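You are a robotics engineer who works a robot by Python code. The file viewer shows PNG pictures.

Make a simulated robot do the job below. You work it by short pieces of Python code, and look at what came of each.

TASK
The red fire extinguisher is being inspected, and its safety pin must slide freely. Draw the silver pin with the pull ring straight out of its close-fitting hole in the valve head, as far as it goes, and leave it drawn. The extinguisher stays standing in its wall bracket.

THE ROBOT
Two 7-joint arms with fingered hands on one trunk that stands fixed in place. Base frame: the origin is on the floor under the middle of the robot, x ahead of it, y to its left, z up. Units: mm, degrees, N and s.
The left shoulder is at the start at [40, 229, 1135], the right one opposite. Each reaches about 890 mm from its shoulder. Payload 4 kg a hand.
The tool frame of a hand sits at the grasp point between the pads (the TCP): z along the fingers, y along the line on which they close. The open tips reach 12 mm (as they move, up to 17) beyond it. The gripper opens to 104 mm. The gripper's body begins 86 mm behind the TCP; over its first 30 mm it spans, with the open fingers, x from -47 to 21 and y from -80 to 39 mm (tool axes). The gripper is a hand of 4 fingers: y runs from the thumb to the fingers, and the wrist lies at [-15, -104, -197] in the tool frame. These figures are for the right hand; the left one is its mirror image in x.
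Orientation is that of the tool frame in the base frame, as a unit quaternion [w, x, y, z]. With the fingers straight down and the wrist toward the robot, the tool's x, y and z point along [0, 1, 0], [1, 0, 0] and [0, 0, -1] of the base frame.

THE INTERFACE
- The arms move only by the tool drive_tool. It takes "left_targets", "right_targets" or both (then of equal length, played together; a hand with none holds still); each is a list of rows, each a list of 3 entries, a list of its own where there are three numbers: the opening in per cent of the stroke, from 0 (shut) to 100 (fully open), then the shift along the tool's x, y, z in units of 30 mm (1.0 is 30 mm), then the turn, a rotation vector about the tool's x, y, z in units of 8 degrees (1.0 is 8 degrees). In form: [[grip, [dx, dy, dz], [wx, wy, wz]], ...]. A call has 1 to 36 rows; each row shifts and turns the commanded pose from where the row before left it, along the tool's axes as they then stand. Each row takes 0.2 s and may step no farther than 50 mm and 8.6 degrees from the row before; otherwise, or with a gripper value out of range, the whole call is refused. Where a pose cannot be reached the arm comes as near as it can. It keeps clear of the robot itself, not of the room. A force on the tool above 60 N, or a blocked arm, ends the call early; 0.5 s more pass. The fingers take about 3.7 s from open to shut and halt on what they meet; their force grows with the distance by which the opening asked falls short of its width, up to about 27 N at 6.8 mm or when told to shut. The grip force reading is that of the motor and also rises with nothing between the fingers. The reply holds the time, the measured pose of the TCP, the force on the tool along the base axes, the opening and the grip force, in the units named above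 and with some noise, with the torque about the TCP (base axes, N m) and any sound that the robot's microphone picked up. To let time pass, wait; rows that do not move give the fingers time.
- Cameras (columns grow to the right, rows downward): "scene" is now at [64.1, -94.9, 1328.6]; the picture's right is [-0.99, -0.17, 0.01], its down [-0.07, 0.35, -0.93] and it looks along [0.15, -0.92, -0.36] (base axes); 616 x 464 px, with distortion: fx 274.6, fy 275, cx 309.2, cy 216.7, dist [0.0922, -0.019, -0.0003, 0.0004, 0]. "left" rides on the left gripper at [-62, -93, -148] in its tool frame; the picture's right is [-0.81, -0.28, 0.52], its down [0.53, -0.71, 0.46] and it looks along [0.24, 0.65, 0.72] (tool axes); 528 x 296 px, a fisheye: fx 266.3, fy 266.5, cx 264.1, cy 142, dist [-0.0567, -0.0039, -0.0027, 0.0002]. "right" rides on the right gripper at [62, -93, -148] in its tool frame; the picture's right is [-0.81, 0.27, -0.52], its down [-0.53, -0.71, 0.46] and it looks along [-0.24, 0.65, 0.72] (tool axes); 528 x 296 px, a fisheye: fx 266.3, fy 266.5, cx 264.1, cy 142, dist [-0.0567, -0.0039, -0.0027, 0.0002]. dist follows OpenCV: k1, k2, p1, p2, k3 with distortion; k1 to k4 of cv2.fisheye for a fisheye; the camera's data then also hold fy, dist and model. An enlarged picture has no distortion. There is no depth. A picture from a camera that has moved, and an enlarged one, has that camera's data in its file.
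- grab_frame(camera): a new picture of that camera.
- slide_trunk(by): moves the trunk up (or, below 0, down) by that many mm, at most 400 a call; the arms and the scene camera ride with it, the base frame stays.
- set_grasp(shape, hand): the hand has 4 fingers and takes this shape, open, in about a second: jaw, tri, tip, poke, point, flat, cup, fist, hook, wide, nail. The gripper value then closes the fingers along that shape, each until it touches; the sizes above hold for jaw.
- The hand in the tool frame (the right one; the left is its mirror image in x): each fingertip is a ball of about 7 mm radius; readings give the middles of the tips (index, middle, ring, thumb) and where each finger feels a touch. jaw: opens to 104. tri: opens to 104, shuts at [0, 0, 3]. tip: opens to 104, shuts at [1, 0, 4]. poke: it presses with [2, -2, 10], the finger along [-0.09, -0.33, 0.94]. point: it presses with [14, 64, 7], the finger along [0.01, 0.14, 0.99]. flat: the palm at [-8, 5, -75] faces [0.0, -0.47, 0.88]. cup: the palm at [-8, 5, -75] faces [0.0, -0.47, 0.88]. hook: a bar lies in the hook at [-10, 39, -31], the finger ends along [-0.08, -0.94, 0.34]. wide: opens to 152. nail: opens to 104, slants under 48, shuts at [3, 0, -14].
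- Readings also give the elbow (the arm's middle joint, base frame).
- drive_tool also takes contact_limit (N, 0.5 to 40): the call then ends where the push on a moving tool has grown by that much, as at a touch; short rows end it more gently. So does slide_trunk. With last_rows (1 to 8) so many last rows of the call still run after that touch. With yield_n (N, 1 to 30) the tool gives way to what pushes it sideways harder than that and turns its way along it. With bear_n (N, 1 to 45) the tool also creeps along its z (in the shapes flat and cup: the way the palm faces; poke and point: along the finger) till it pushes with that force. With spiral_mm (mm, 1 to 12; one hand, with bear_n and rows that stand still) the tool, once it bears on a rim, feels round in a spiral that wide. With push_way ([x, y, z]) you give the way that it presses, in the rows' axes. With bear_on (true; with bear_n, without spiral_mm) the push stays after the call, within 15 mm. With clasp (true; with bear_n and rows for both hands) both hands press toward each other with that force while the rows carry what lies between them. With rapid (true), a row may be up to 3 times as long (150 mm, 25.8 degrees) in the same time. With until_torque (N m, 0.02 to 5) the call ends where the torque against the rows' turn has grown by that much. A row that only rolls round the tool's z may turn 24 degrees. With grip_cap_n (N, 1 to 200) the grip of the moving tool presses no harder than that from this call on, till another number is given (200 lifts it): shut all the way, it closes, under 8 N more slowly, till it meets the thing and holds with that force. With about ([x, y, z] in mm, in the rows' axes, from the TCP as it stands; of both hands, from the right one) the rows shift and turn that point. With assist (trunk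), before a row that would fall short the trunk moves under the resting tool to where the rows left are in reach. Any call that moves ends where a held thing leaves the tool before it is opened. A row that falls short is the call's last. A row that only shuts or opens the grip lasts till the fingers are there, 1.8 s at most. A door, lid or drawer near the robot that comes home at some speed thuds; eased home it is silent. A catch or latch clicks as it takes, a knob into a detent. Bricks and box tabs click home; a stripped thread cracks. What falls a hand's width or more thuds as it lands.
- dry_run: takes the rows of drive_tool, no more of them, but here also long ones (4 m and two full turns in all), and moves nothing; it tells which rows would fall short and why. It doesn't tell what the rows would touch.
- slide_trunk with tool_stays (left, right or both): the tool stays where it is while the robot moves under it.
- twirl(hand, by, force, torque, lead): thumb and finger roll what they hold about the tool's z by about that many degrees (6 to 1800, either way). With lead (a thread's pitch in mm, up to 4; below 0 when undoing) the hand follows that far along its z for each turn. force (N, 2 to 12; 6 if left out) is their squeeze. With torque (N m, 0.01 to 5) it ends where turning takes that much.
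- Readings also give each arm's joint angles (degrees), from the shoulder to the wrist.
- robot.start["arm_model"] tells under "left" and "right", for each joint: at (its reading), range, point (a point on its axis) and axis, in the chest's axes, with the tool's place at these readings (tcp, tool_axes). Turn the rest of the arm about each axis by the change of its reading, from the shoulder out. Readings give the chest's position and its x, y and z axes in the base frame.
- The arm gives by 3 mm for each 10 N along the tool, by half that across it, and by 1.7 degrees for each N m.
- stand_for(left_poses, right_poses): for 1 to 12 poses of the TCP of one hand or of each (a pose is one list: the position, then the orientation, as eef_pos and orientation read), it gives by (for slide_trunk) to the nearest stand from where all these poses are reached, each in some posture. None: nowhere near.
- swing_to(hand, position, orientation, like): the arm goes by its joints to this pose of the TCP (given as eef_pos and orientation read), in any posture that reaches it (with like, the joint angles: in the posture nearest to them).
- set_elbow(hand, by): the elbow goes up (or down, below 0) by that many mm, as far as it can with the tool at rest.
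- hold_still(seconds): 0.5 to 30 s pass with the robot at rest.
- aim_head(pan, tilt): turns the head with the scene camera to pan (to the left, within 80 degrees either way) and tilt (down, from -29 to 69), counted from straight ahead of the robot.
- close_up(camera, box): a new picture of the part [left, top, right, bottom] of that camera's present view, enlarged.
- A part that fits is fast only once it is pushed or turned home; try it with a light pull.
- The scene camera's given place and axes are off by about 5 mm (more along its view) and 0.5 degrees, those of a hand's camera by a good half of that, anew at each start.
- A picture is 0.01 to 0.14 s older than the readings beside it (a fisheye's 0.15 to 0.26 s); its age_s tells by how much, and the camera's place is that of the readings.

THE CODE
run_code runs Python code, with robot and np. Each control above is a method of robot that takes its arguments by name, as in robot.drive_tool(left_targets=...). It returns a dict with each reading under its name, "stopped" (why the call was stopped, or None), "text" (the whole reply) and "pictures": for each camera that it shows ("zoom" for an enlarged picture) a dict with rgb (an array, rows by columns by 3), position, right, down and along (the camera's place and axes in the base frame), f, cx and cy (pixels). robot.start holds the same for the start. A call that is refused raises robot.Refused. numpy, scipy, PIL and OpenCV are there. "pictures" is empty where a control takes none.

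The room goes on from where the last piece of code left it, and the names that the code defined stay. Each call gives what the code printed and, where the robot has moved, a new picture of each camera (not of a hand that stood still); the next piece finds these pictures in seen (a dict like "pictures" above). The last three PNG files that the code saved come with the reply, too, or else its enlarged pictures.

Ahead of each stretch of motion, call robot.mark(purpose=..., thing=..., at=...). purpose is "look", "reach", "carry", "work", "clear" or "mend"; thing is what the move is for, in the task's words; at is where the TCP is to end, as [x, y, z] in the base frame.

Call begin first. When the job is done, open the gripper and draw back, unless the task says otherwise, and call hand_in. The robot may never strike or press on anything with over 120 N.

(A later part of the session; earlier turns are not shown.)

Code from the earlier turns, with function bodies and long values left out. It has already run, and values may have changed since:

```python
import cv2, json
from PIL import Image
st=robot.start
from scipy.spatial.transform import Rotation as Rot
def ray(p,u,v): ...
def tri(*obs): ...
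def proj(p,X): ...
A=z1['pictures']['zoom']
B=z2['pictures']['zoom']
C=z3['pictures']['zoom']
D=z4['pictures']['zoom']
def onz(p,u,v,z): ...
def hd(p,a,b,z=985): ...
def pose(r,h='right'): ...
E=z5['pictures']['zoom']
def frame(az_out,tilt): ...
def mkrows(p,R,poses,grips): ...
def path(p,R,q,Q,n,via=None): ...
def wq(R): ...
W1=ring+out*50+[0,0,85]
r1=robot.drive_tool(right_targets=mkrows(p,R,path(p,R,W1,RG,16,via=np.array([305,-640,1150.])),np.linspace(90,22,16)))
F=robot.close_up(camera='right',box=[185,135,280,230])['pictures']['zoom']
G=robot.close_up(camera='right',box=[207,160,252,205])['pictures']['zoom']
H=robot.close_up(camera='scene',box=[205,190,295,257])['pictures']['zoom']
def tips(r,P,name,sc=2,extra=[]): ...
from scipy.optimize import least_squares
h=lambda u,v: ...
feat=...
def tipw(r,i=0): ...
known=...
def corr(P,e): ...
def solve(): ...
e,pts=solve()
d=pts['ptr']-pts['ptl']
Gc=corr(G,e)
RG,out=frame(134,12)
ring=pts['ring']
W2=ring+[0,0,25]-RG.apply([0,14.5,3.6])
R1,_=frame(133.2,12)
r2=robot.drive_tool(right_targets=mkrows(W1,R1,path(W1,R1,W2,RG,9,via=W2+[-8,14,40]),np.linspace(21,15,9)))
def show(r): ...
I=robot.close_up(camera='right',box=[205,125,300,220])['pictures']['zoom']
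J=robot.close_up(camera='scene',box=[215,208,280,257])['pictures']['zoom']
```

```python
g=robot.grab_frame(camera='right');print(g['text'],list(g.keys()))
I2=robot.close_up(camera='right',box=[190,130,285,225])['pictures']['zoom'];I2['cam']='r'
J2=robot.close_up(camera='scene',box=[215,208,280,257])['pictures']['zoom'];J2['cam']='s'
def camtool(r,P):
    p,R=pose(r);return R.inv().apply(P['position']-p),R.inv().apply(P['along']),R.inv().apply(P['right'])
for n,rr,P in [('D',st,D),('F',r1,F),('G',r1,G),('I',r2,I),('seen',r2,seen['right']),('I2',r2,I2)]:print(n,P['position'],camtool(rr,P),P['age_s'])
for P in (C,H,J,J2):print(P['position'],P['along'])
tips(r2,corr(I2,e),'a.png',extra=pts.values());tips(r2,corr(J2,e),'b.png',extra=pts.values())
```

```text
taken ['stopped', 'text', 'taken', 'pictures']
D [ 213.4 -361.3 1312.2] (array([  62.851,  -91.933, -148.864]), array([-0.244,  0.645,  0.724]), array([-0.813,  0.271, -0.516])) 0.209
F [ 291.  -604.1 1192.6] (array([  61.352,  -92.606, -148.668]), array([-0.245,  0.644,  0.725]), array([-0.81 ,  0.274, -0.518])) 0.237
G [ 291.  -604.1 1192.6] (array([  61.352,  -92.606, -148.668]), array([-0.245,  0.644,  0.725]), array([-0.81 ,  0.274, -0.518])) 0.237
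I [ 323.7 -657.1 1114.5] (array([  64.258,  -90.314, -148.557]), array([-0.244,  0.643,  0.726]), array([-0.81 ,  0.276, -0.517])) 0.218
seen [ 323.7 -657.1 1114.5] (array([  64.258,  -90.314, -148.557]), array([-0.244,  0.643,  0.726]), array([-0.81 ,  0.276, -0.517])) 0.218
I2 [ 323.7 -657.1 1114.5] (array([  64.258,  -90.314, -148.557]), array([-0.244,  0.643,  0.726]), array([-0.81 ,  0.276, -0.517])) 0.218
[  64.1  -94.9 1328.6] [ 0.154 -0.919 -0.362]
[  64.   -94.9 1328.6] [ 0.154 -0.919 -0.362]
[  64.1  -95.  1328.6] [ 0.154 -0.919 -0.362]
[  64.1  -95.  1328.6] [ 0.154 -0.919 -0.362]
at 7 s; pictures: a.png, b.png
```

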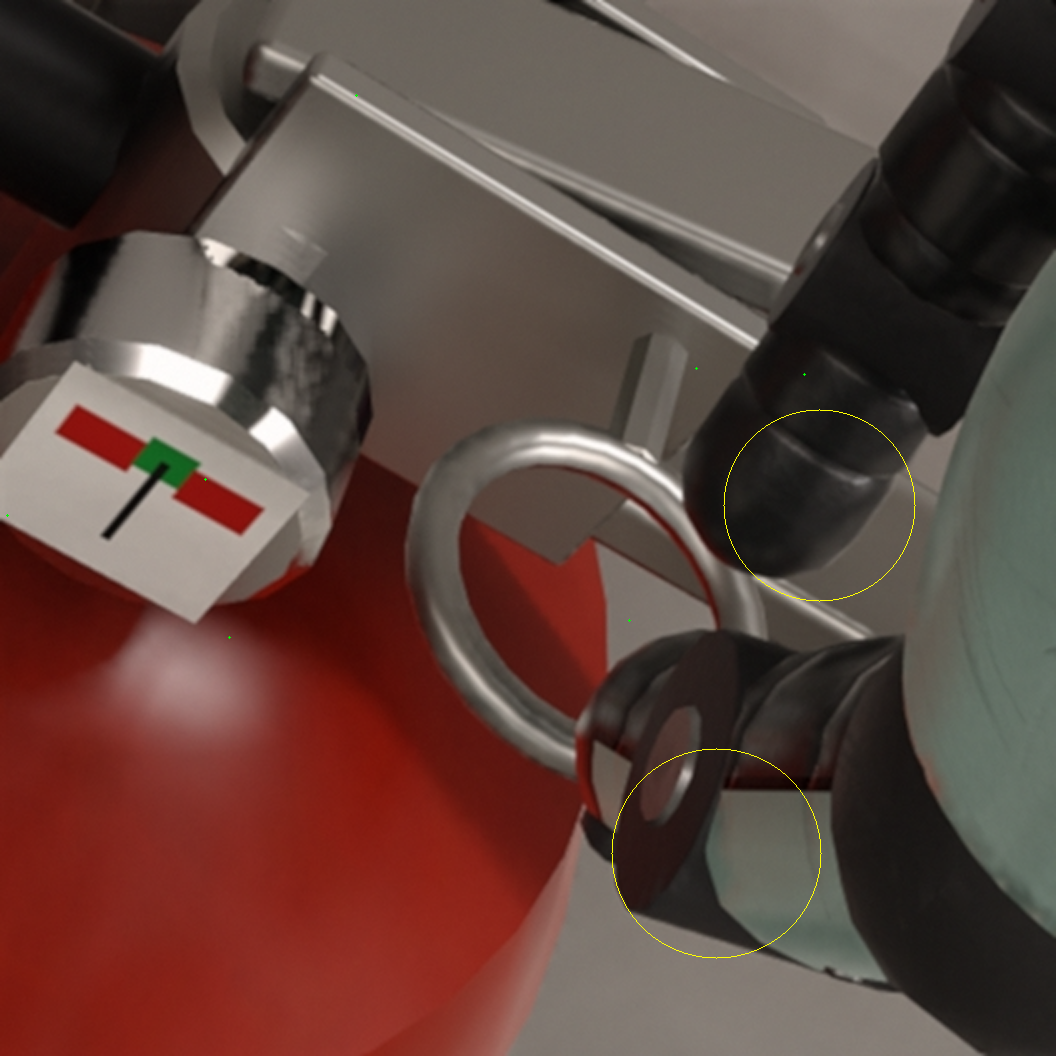

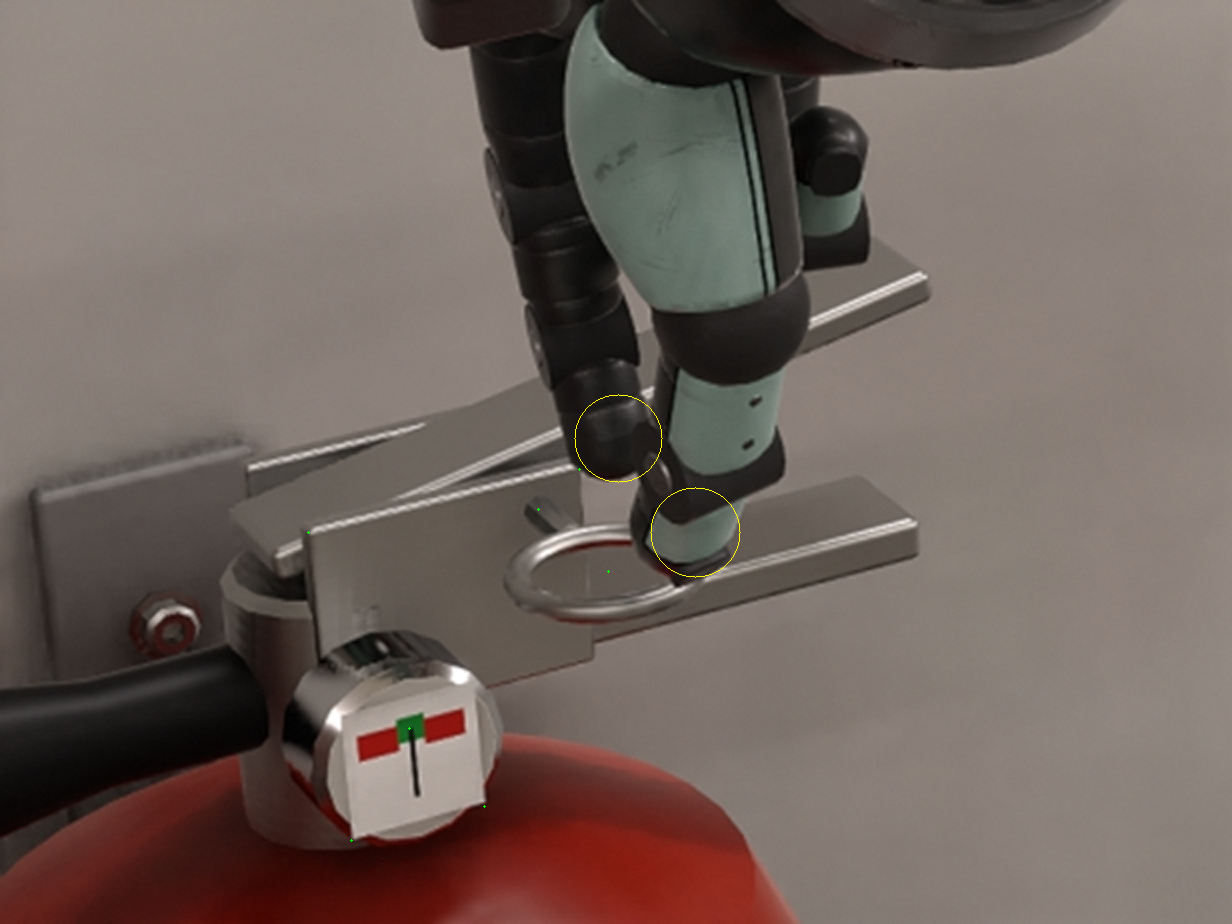

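```python
reads=[st,r1,r2]
for k,Ps in enumerate([(B,D),(F,G),(I,I2)]):
    for P in Ps:P['k']=k
feat2={n:list(v) for n,v in feat.items()}
for n,uv in {'ring':(586,603),'pin':(658,351),'ptl':(314,76),'green':(166,463),'cbr':(197,624)}.items():feat2[n].append((I2,*h(*uv)))
known2=[(1,0,F,*h(866,360),.7),(1,0,H,*h(593,320),.7),(0,0,E,*h(236,618),1.5),(0,2,E,*h(366,528),1.5),(2,0,I2,*h(775,484),.7),(2,0,J2,*h(611,433),.7)]
names=list(feat2)
def cam2(P,x):
    if P['cam']=='r':
        k=P['k'];p,R=pose(reads[k]);P=dict(P);P['position']=p+x[12+3*k:15+3*k]+R.apply([62,-93,-148])
    return corr(P,x)
def res(x):
    o=list(x[:24]/np.array([4,4,7,.5,.5,.5,2.5,2.5,4,.3,.3,.3]+[1.5]*9+[1]*3))
    for i,n in enumerate(names):
        X=x[24+3*i:27+3*i]
        for P,u,v in feat2[n]:
            Q=cam2(P,x);d=(X-Q['position'])@Q['along'];o+=list((proj(Q,X)-[u,v])*d/P['f']/(0.2+d/1500))
    for k,i,P,u,v,s in known2:
        X=tipw(reads[k],i)+x[12+3*k:15+3*k]+pose(reads[k])[1].apply(x[21:24])
        Q=cam2(P,x);d=(X-Q['position'])@Q['along'];o+=list((proj(Q,X)-[u,v])*d/P['f']/s)
    X=x[24:].reshape(-1,3);o+=[(X[0,2]-X[1,2])/.3,(X[2,2]-X[3,2])/.3,(X[5,2]-X[6,2])/.3]
    return np.array(o)
s=least_squares(res,np.r_[np.zeros(24),np.concatenate([pts[n] for n in names])]);x=s.x
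print(s.cost,x[:12],x[12:21],x[21:24]);P2=dict(zip(names,x[24:].reshape(-1,3)));print(P2)
tp=tipw(r2)+x[18:21];print('ring - tip',P2['ring']-tp)
d=P2['ring']-P2['pin'];print(d,np.linalg.norm(d),np.degrees(np.arctan2(d[1],d[0])))
d=P2['ptr']-P2['ptl'];print(d,np.linalg.norm(d),np.degrees(np.arctan2(d[1],d[0]))+270)
cov=np.linalg.inv(s.jac.T@s.jac);Jm=np.zeros((3,len(x)));Jm[:,24:27]=np.eye(3);Jm[:,18:21]=-np.eye(3);print(np.sqrt(np.diag(Jm@cov@Jm.T)))
print(np.degrees((RG.inv()*pose(r2)[1]).as_rotvec()))
```

```text
12.164490912229049 [-0.645 -0.498  2.712 -0.33  -0.3    0.064  2.883 -0.373 -4.999 -0.466
  0.191 -0.106] [-0.051 -0.444  0.212 -0.591  1.112 -0.631  0.528 -0.544  0.4  ] [ 0.213 -0.212  0.454]
{'ring': array([ 373.827, -798.85 ,  962.406]), 'pin': array([ 394.069, -819.265,  962.371]), 'ptl': array([ 421.85 , -794.249,  966.955]), 'ptr': array([ 389.368, -826.05 ,  966.916]), 'green': array([ 403.919, -786.418,  937.904]), 'cbl': array([ 412.078, -779.003,  920.682]), 'cbr': array([ 396.265, -794.62 ,  920.65 ])}
ring - tip [  3.246  -0.151 -25.579]
[-20.242  20.414   0.035] 28.7483297353539 134.7572256212992
[-32.482 -31.801  -0.039] 45.45738591791175 134.39347746119577
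[1.275 2.076 1.905]
[-0.21  -0.127  0.191]
at 7 s; pictures: none, as the robot has not moved
```

```python
W3=W2+np.array([1.5,0,-29])
robot.mark(purpose='reach',thing='pull ring of the safety pin',at=W3.tolist())
r3=robot.drive_tool(right_targets=mkrows(W2,RG,path(W2,RG,W3,RG,7,via=W2+[1.5,0,-14]),[15]*7),contact_limit=4)
show(r3)
def look(r,extra=None):
    I=robot.close_up(camera='right',box=[195,115,300,220])['pictures']['zoom'];I['cam']='r'
    J=robot.close_up(camera='scene',box=[218,215,283,264])['pictures']['zoom'];J['cam']='s'
    print(camtool(r,I))
    tips(r,corr(I,x),'a.png',extra=P2.values());tips(r,corr(J,x),'b.png',extra=P2.values());return I,J
I3,J3=look(r3)
print(P2['ring']-tipw(r3))
```

```text
time 9.3
stopped None
right_eef_pos [363.1, -788.5, 959.6]
right_orientation [0.099, 0.923, 0.371, 0.039]
right_contact_force [-0.7, 0.5, 0.6]
right_wrist_torque [-0.01, -0.03, -0.03]
right_finger_gap 13.8
right_finger_force 0.3
right_shape tip
right_fingertips [[0.0, 15.0, 4.3], [-8.3, -5.3, -46.8], [-25.2, -6.8, -55.1], [-0.2, -16.1, 3.3]]
right_touch [[-1.2, 24.7, 0.6], None, None, None]
right_joint angles [57.2, 112.1, -72.1, 91.0, 67.6, -35.4, 46.7]
right_elbow [-41.0, -560.0, 1198.5]
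right joints allow a turn about the tool's z of [140.0, -10.0]
(array([  63.157,  -92.073, -149.345]), array([-0.244,  0.643,  0.726]), array([-0.81 ,  0.276, -0.517]))
[-0.046  0.891  3.836]
at 9 s; pictures: scene, right, a.png, b.png
```

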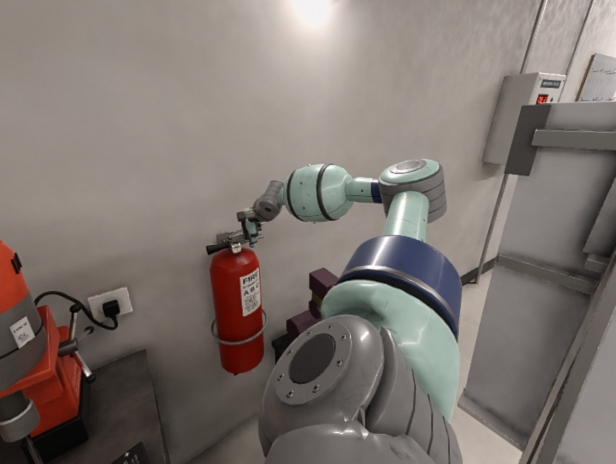

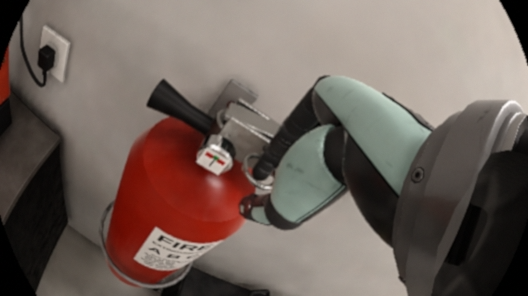

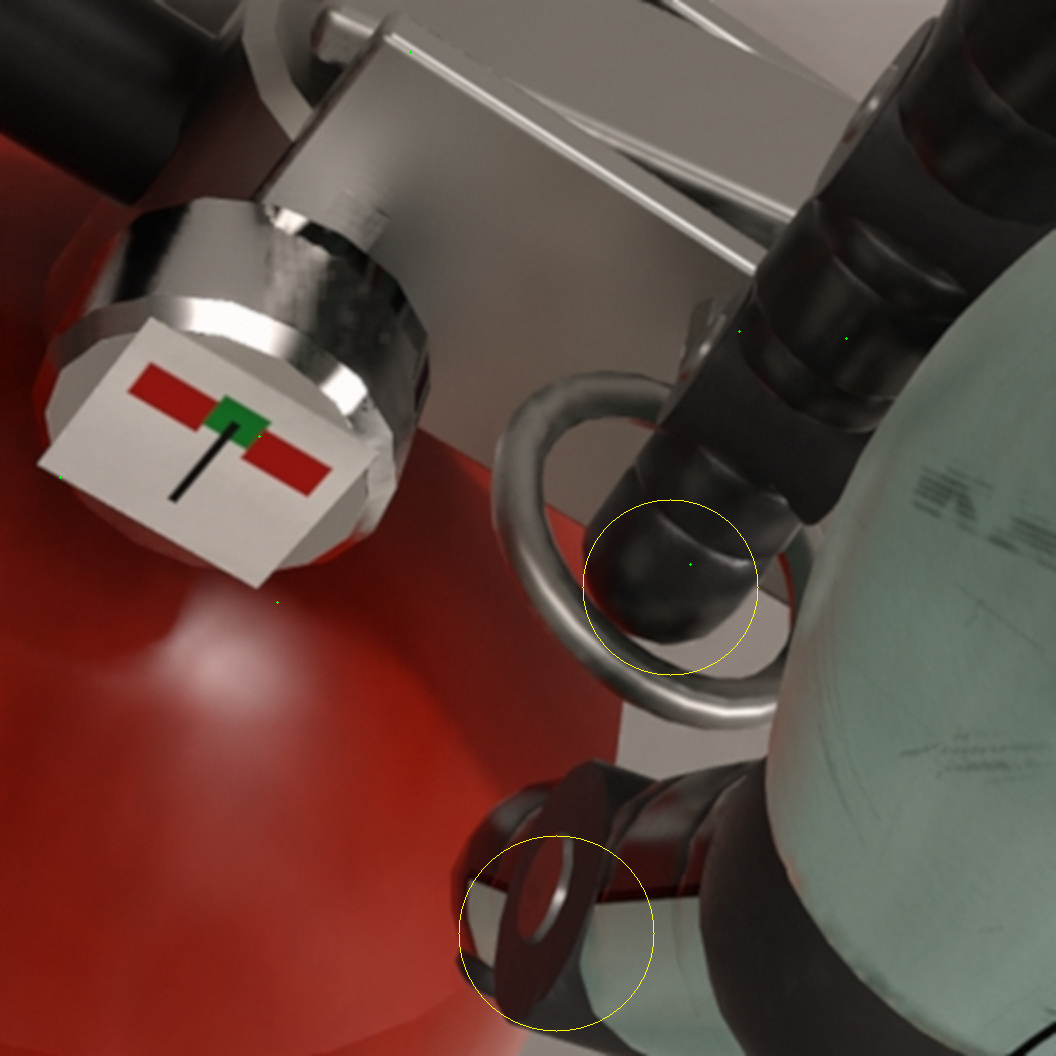

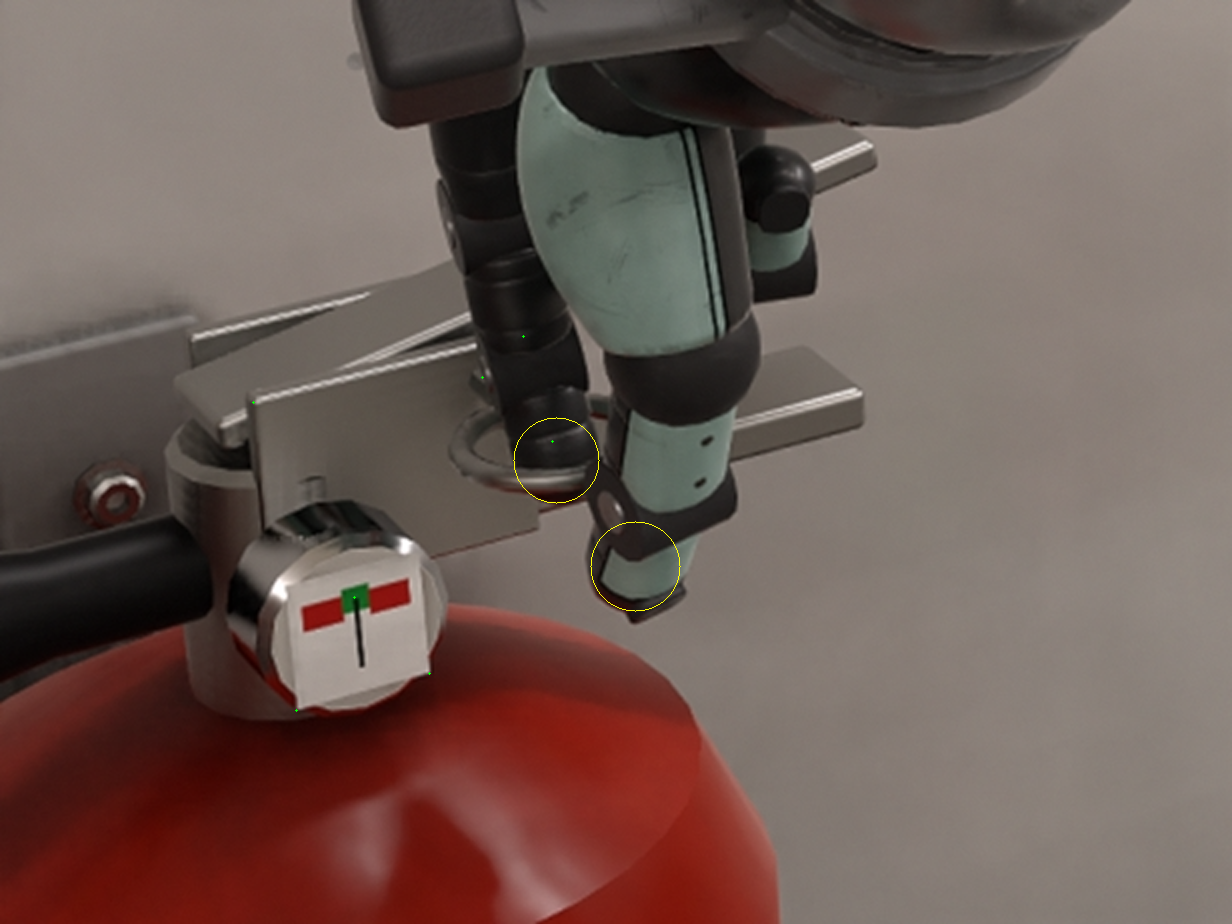

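```python
r4=robot.drive_tool(right_targets=[[0,[0,0,0],[0,0,0]]]*2)
show(r4)
I4,J4=look(r4)
```

```text
time 10.6
stopped None
right_eef_pos [362.4, -790.2, 955.6]
right_orientation [0.096, 0.923, 0.37, 0.037]
right_contact_force [-0.2, -1.9, -2.9]
right_mean force [-0.01, -0.39, 0.01]
right_wrist_torque [-0.03, -0.02, -0.04]
right_finger_gap 0.0
right_finger_force 27.0
right_shape tip
right_fingertips [[2.8, -0.4, 2.5], [-8.3, -3.9, -49.4], [-24.9, -7.0, -58.8], [-0.5, -1.5, 1.0]]
right_touch [[2.9, 0.7, -5.7], None, None, [0.4, -0.9, -5.6]]
right_joint angles [57.2, 112.0, -72.4, 90.9, 67.4, -35.3, 46.8]
right_elbow [-41.9, -555.4, 1197.2]
right joints allow a turn about the tool's z of [140.0, -10.0]
(array([  61.836,  -93.186, -148.491]), array([-0.244,  0.644,  0.725]), array([-0.81 ,  0.275, -0.517]))
at 11 s; pictures: scene, right, a.png, b.png
```

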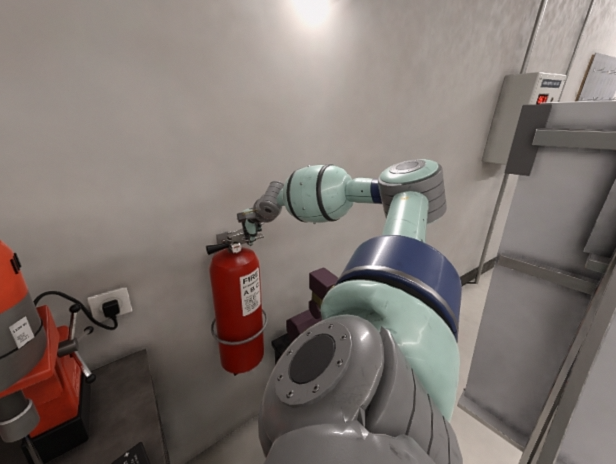

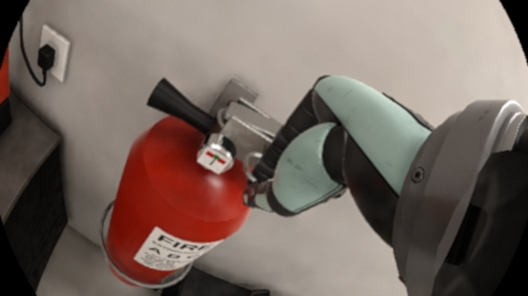

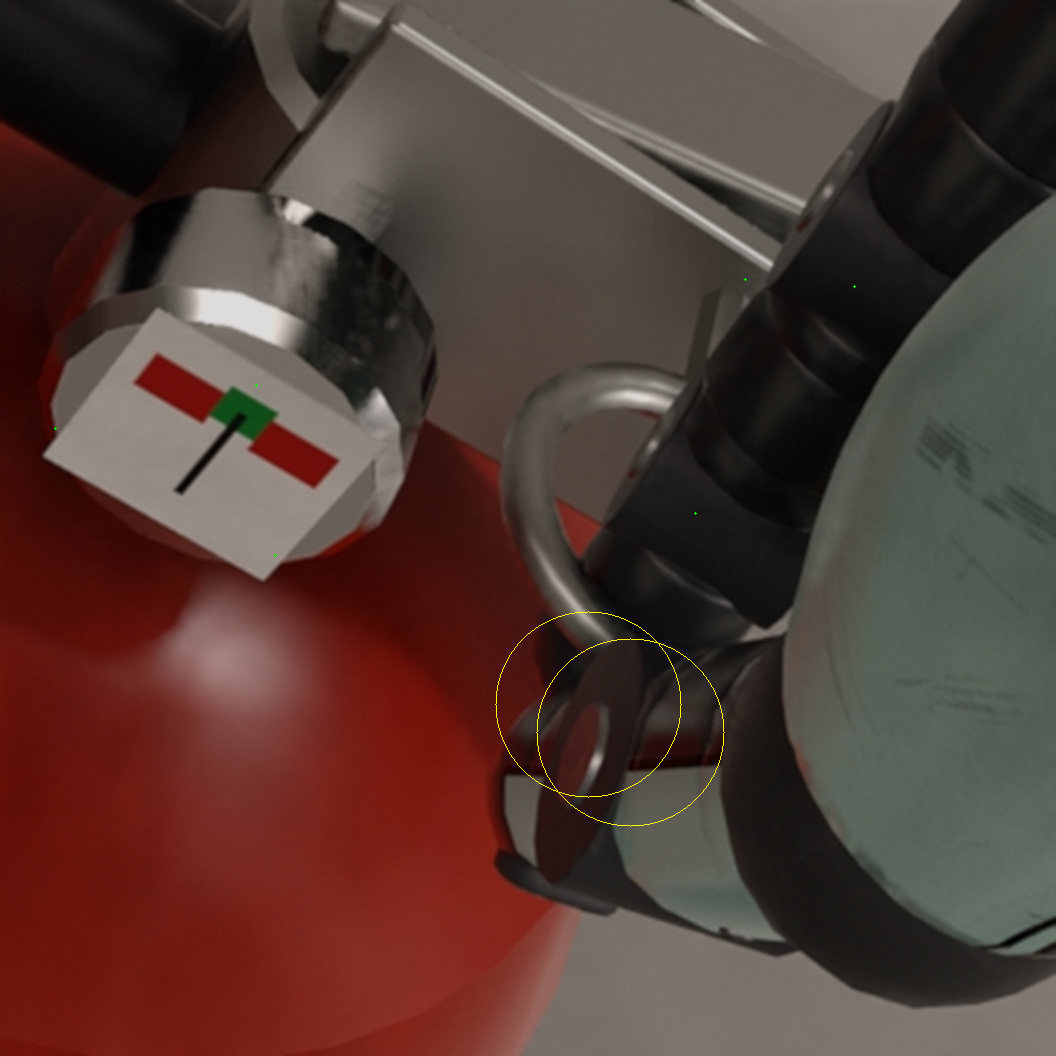

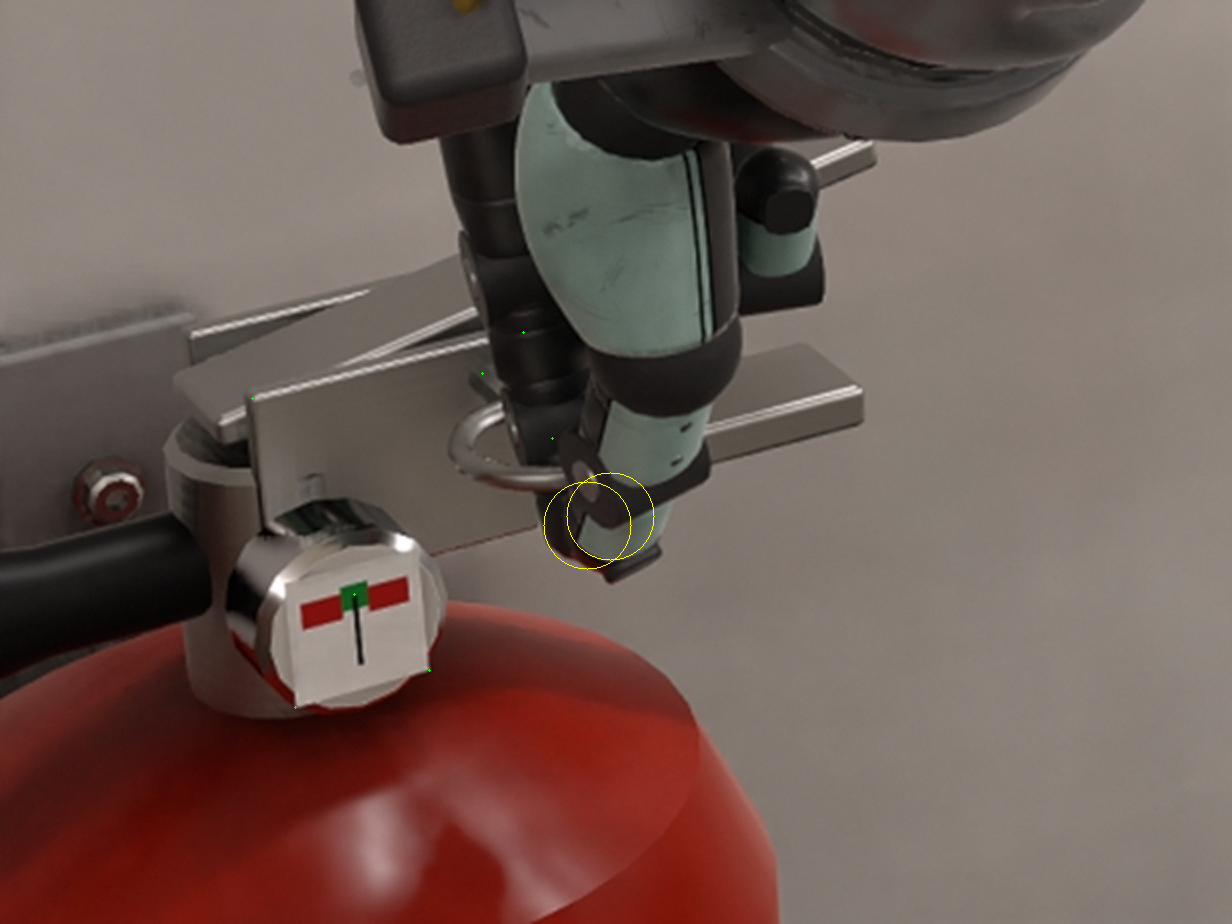

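```python
_,out=frame(134.5,12)
p4,_=pose(r4)
robot.mark(purpose='work',thing='safety pin',at=(p4+out*20).tolist())
def pullrows(steps,g=0):return [[g,(RG.inv().apply(out*s)/30).tolist(),[0,0,0]] for s in steps]
r5=robot.drive_tool(right_targets=pullrows([2,3,3,3,3,3,3]),contact_limit=14)
show(r5);print('along',(pose(r5)[0]-p4)@out,pose(r5)[0]-p4)
I5,J5=look(r5)
```

```text
time 12.4
stopped None
right_eef_pos [350.5, -778.4, 952.8]
right_orientation [0.096, 0.924, 0.368, 0.038]
right_contact_force [2.7, -5.4, -5.6]
right_wrist_torque [0.05, 0.0, -0.12]
right_finger_gap 0.0
right_finger_force 27.3
right_shape tip
right_fingertips [[3.6, -1.0, 2.6], [-9.4, -1.6, -58.1], [-24.6, -4.5, -65.1], [-3.9, 0.6, 0.3]]
right_touch [[3.7, 2.5, -11.1], None, None, [-2.4, -0.2, -4.5]]
right_joint angles [57.5, 114.8, -74.1, 95.3, 64.7, -34.7, 50.9]
right_elbow [-57.2, -552.8, 1206.0]
right joints allow a turn about the tool's z of [150.0, -10.0]
along 16.7571755451876 [-11.9  11.8  -2.8]
(array([  62.433,  -91.675, -148.729]), array([-0.242,  0.645,  0.725]), array([-0.809,  0.279, -0.517]))
at 12 s; pictures: scene, right, a.png, b.png
```

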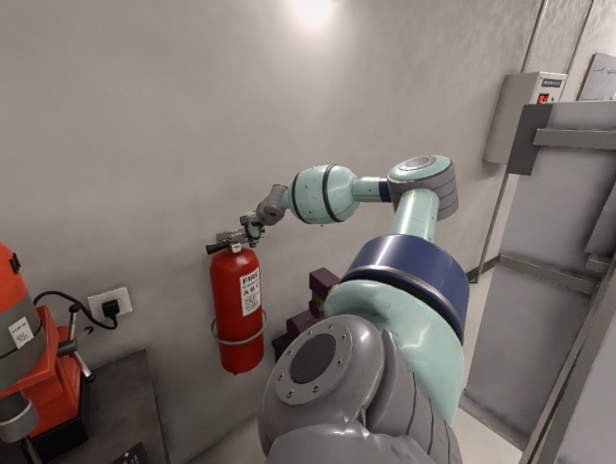

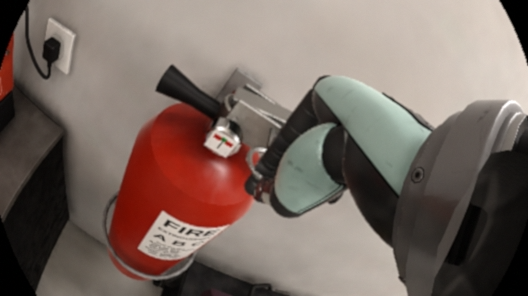

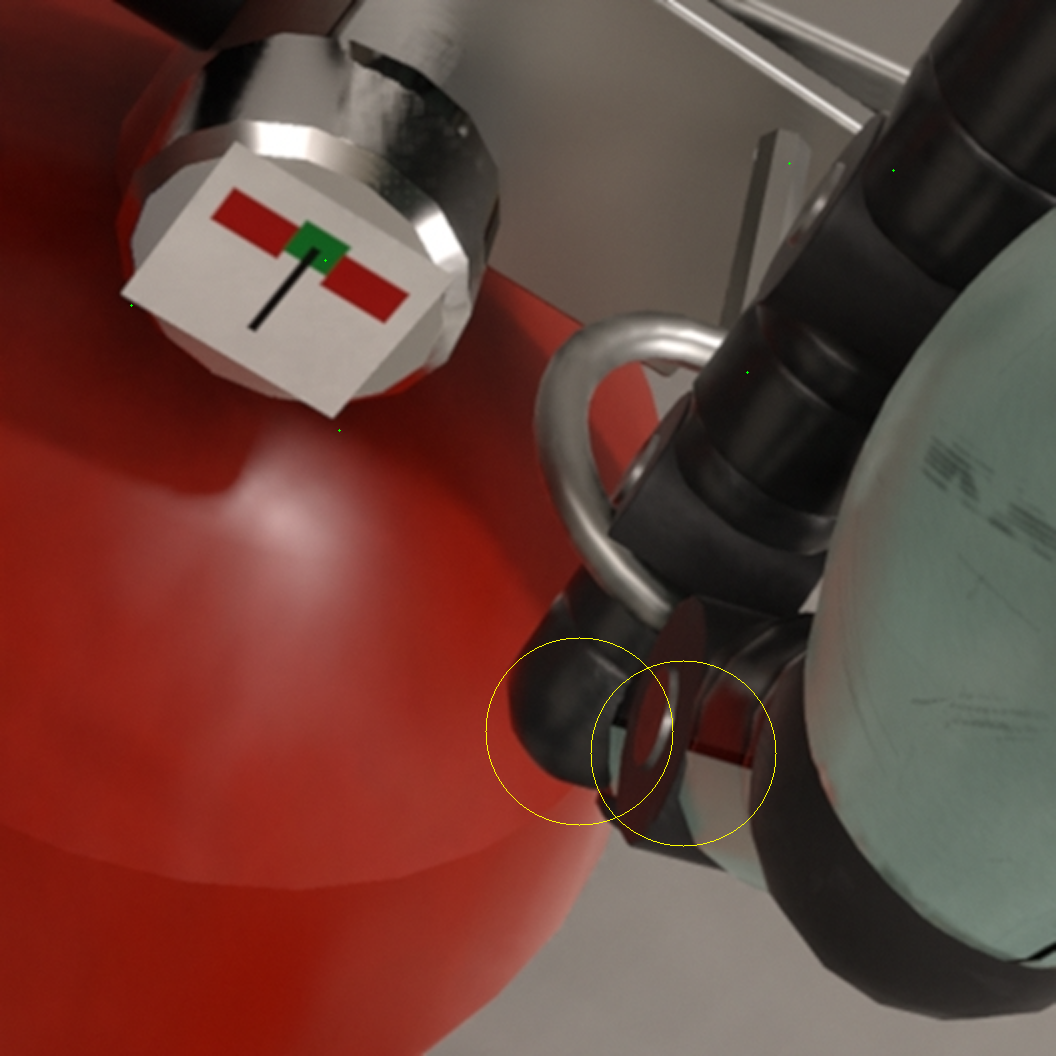

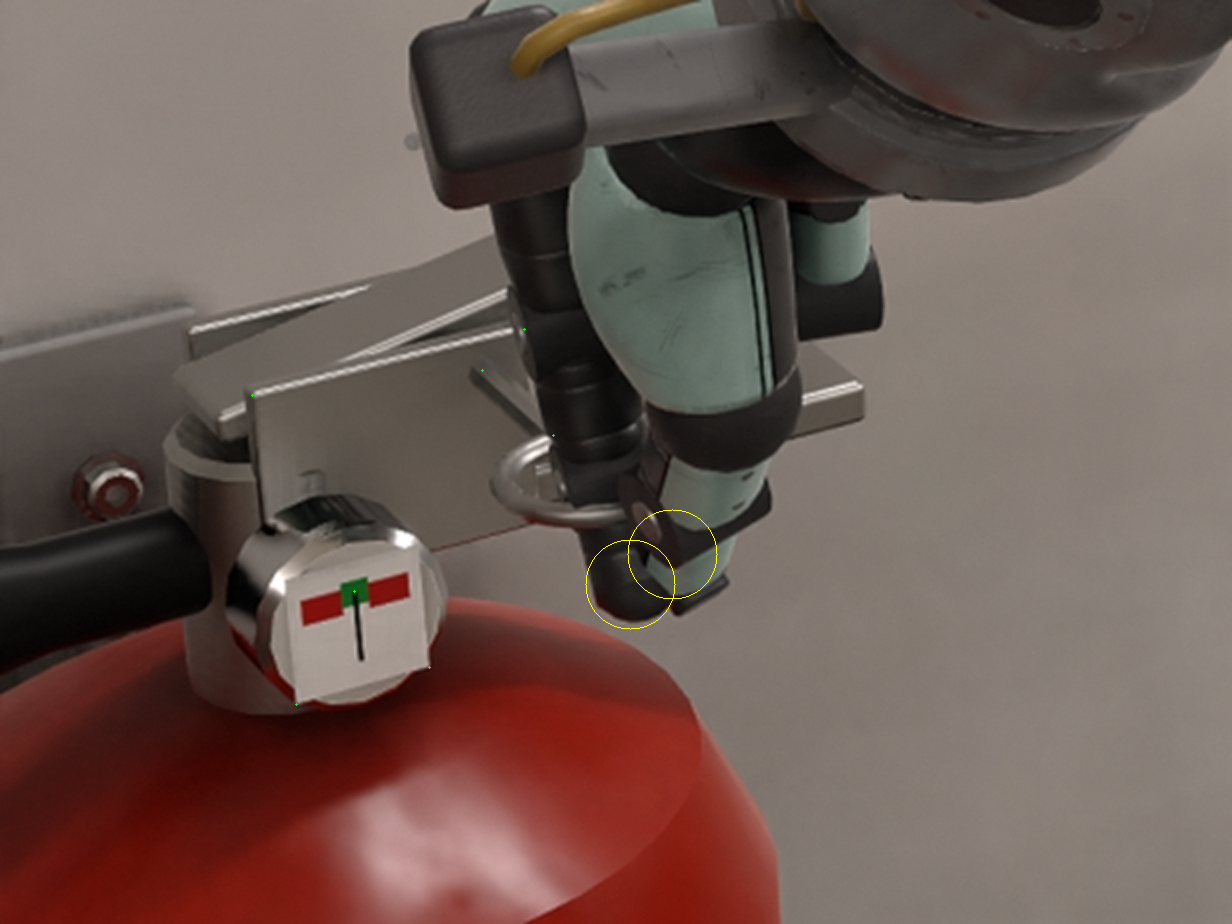

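```python
p5,_=pose(r5)
robot.mark(purpose='work',thing='safety pin',at=(p5+out*30).tolist())
r6=robot.drive_tool(right_targets=pullrows([2.5]*12),contact_limit=10)
show(r6);print('along',(pose(r6)[0]-p4)@out,pose(r6)[0]-p4)
I6,J6=look(r6)
```

```text
time 15.2
stopped None
right_eef_pos [330.1, -756.0, 951.8]
right_orientation [0.095, 0.924, 0.369, 0.038]
right_contact_force [4.1, -7.4, -8.7]
right_wrist_torque [0.09, 0.0, -0.13]
right_finger_gap 0.0
right_finger_force 27.0
right_shape tip
right_fingertips [[3.6, -1.0, 2.6], [-9.4, -1.6, -58.1], [-24.6, -4.5, -65.1], [-5.0, -0.4, 0.4]]
right_touch [[1.9, 2.1, -6.2], None, None, [-2.4, -0.1, -5.7]]
right_joint angles [60.1, 119.0, -77.1, 102.3, 60.9, -35.3, 55.4]
right_elbow [-79.8, -544.0, 1214.6]
right joints allow a turn about the tool's z of [110.0, -10.0]
along 47.0325345979582 [-32.3  34.2  -3.8]
(array([  61.914,  -90.497, -149.337]), array([-0.245,  0.644,  0.725]), array([-0.81 ,  0.275, -0.518]))
at 15 s; pictures: scene, right, a.png, b.png
```

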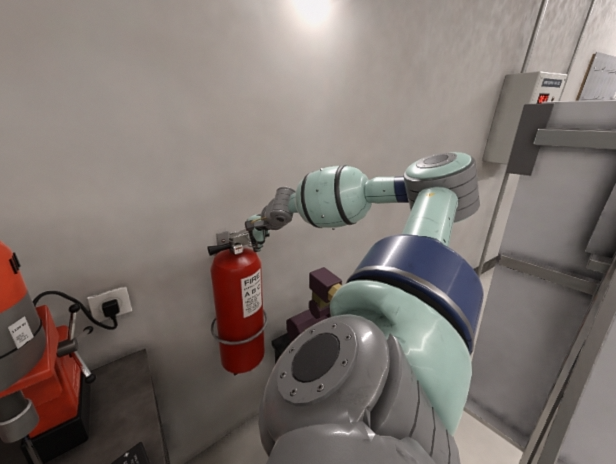

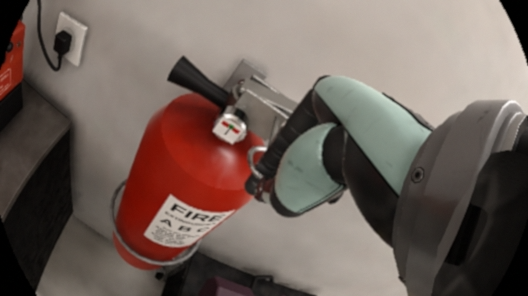

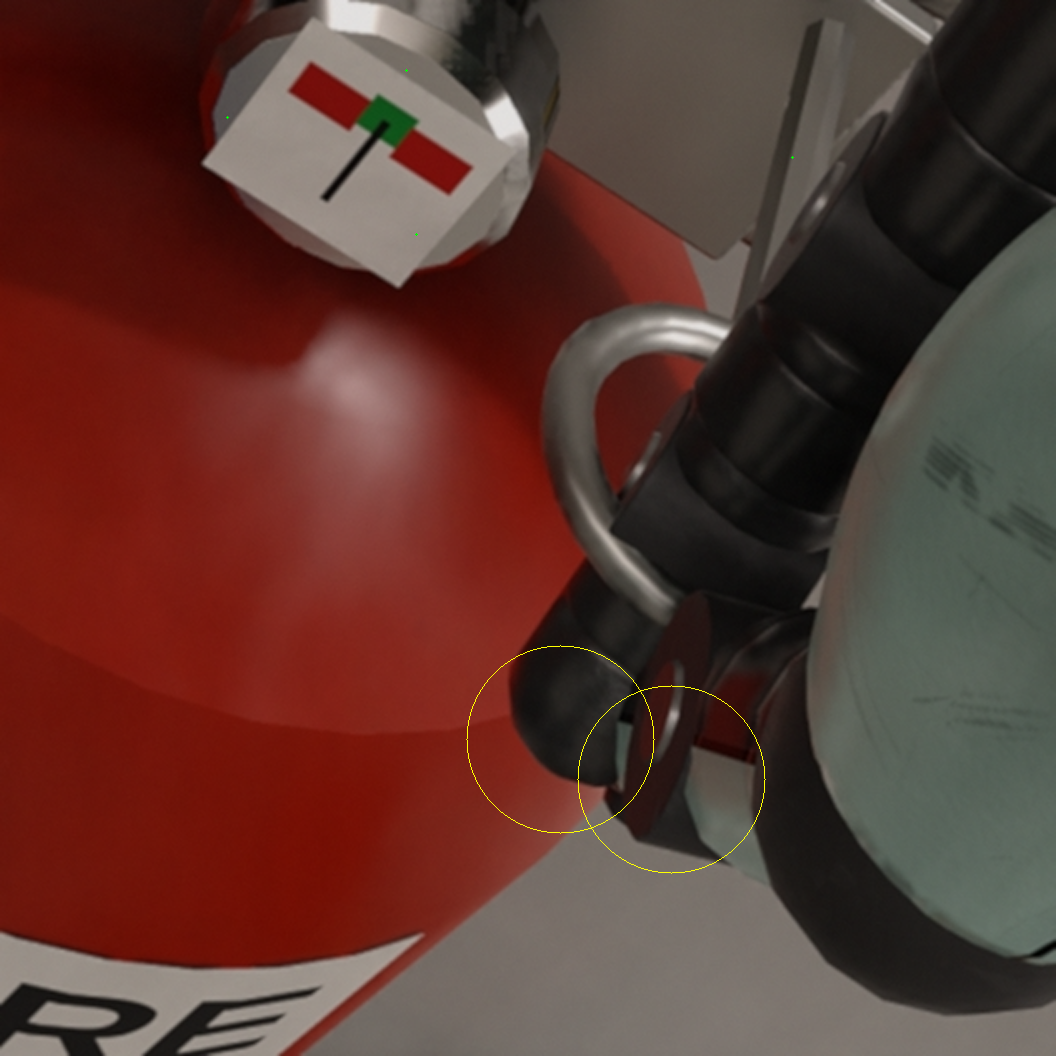

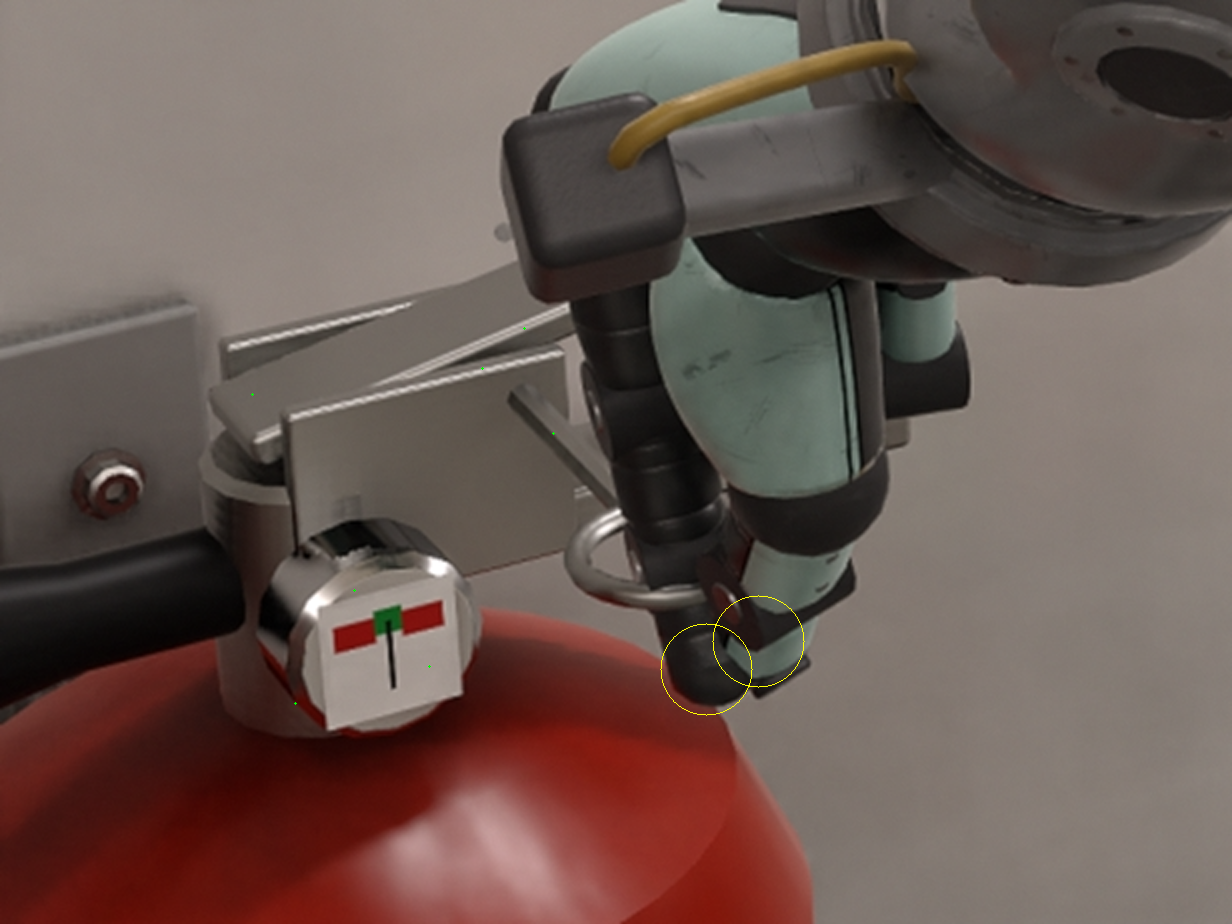

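```python
K1=robot.close_up(camera='scene',box=[175,295,295,385])['pictures']['zoom'];K1['cam']='s'
K2=robot.close_up(camera='right',box=[225,70,315,160])['pictures']['zoom'];K2['cam']='r'
K3=robot.close_up(camera='right',box=[95,165,215,285])['pictures']['zoom'];K3['cam']='r'
for P,n in ((K1,'a'),(K2,'b'),(K3,'c')):Image.fromarray(cv2.resize(P['rgb'],None,fx=2,fy=2,interpolation=cv2.INTER_CUBIC)).save(n+'.png')
Jc=corr(J6,x);Ic=corr(I6,x)
side=np.cross([0,0,1],out)
def fit_s(P,X,u):
    ss=np.arange(-5,70,.1);return ss[np.argmin([abs((proj(P,X+out*s_)[0]+.5)*2-u) for s_ in ss])]
def fit_ring(P,u):
    ss=np.arange(-5,70,.1);th=np.linspace(0,6.283,60)
    return ss[np.argmin([abs(min((proj(P,P2['ring']+out*s_+16.2*np.array([np.cos(t),np.sin(t),0]))[0]+.5)*2 for t in th)-u) for s_ in ss])]
print('head moved',fit_s(Jc,P2['pin'],520),fit_s(Jc,P2['green'],387),'ring',fit_ring(Jc,565),'ring r5',fit_ring(corr(J5,x),490),'ring r3',fit_ring(corr(J3,x),447))
print(tri((Jc,*h(387,620)),(Ic,*h(387,122)))[0]-P2['green'])
print(tri((corr(J5,x),*h(354,592)),(corr(I5,x),*h(317,248)))[0]-P2['green'])
```

```text
head moved 15.599999999999927 13.999999999999932 ring 46.39999999999982 ring r5 17.099999999999923 ring r3 -0.40000000000001634
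[-6.023  4.232 -1.954]
[0.474 0.456 0.276]
at 15 s; pictures: a.png, b.png, c.png
```

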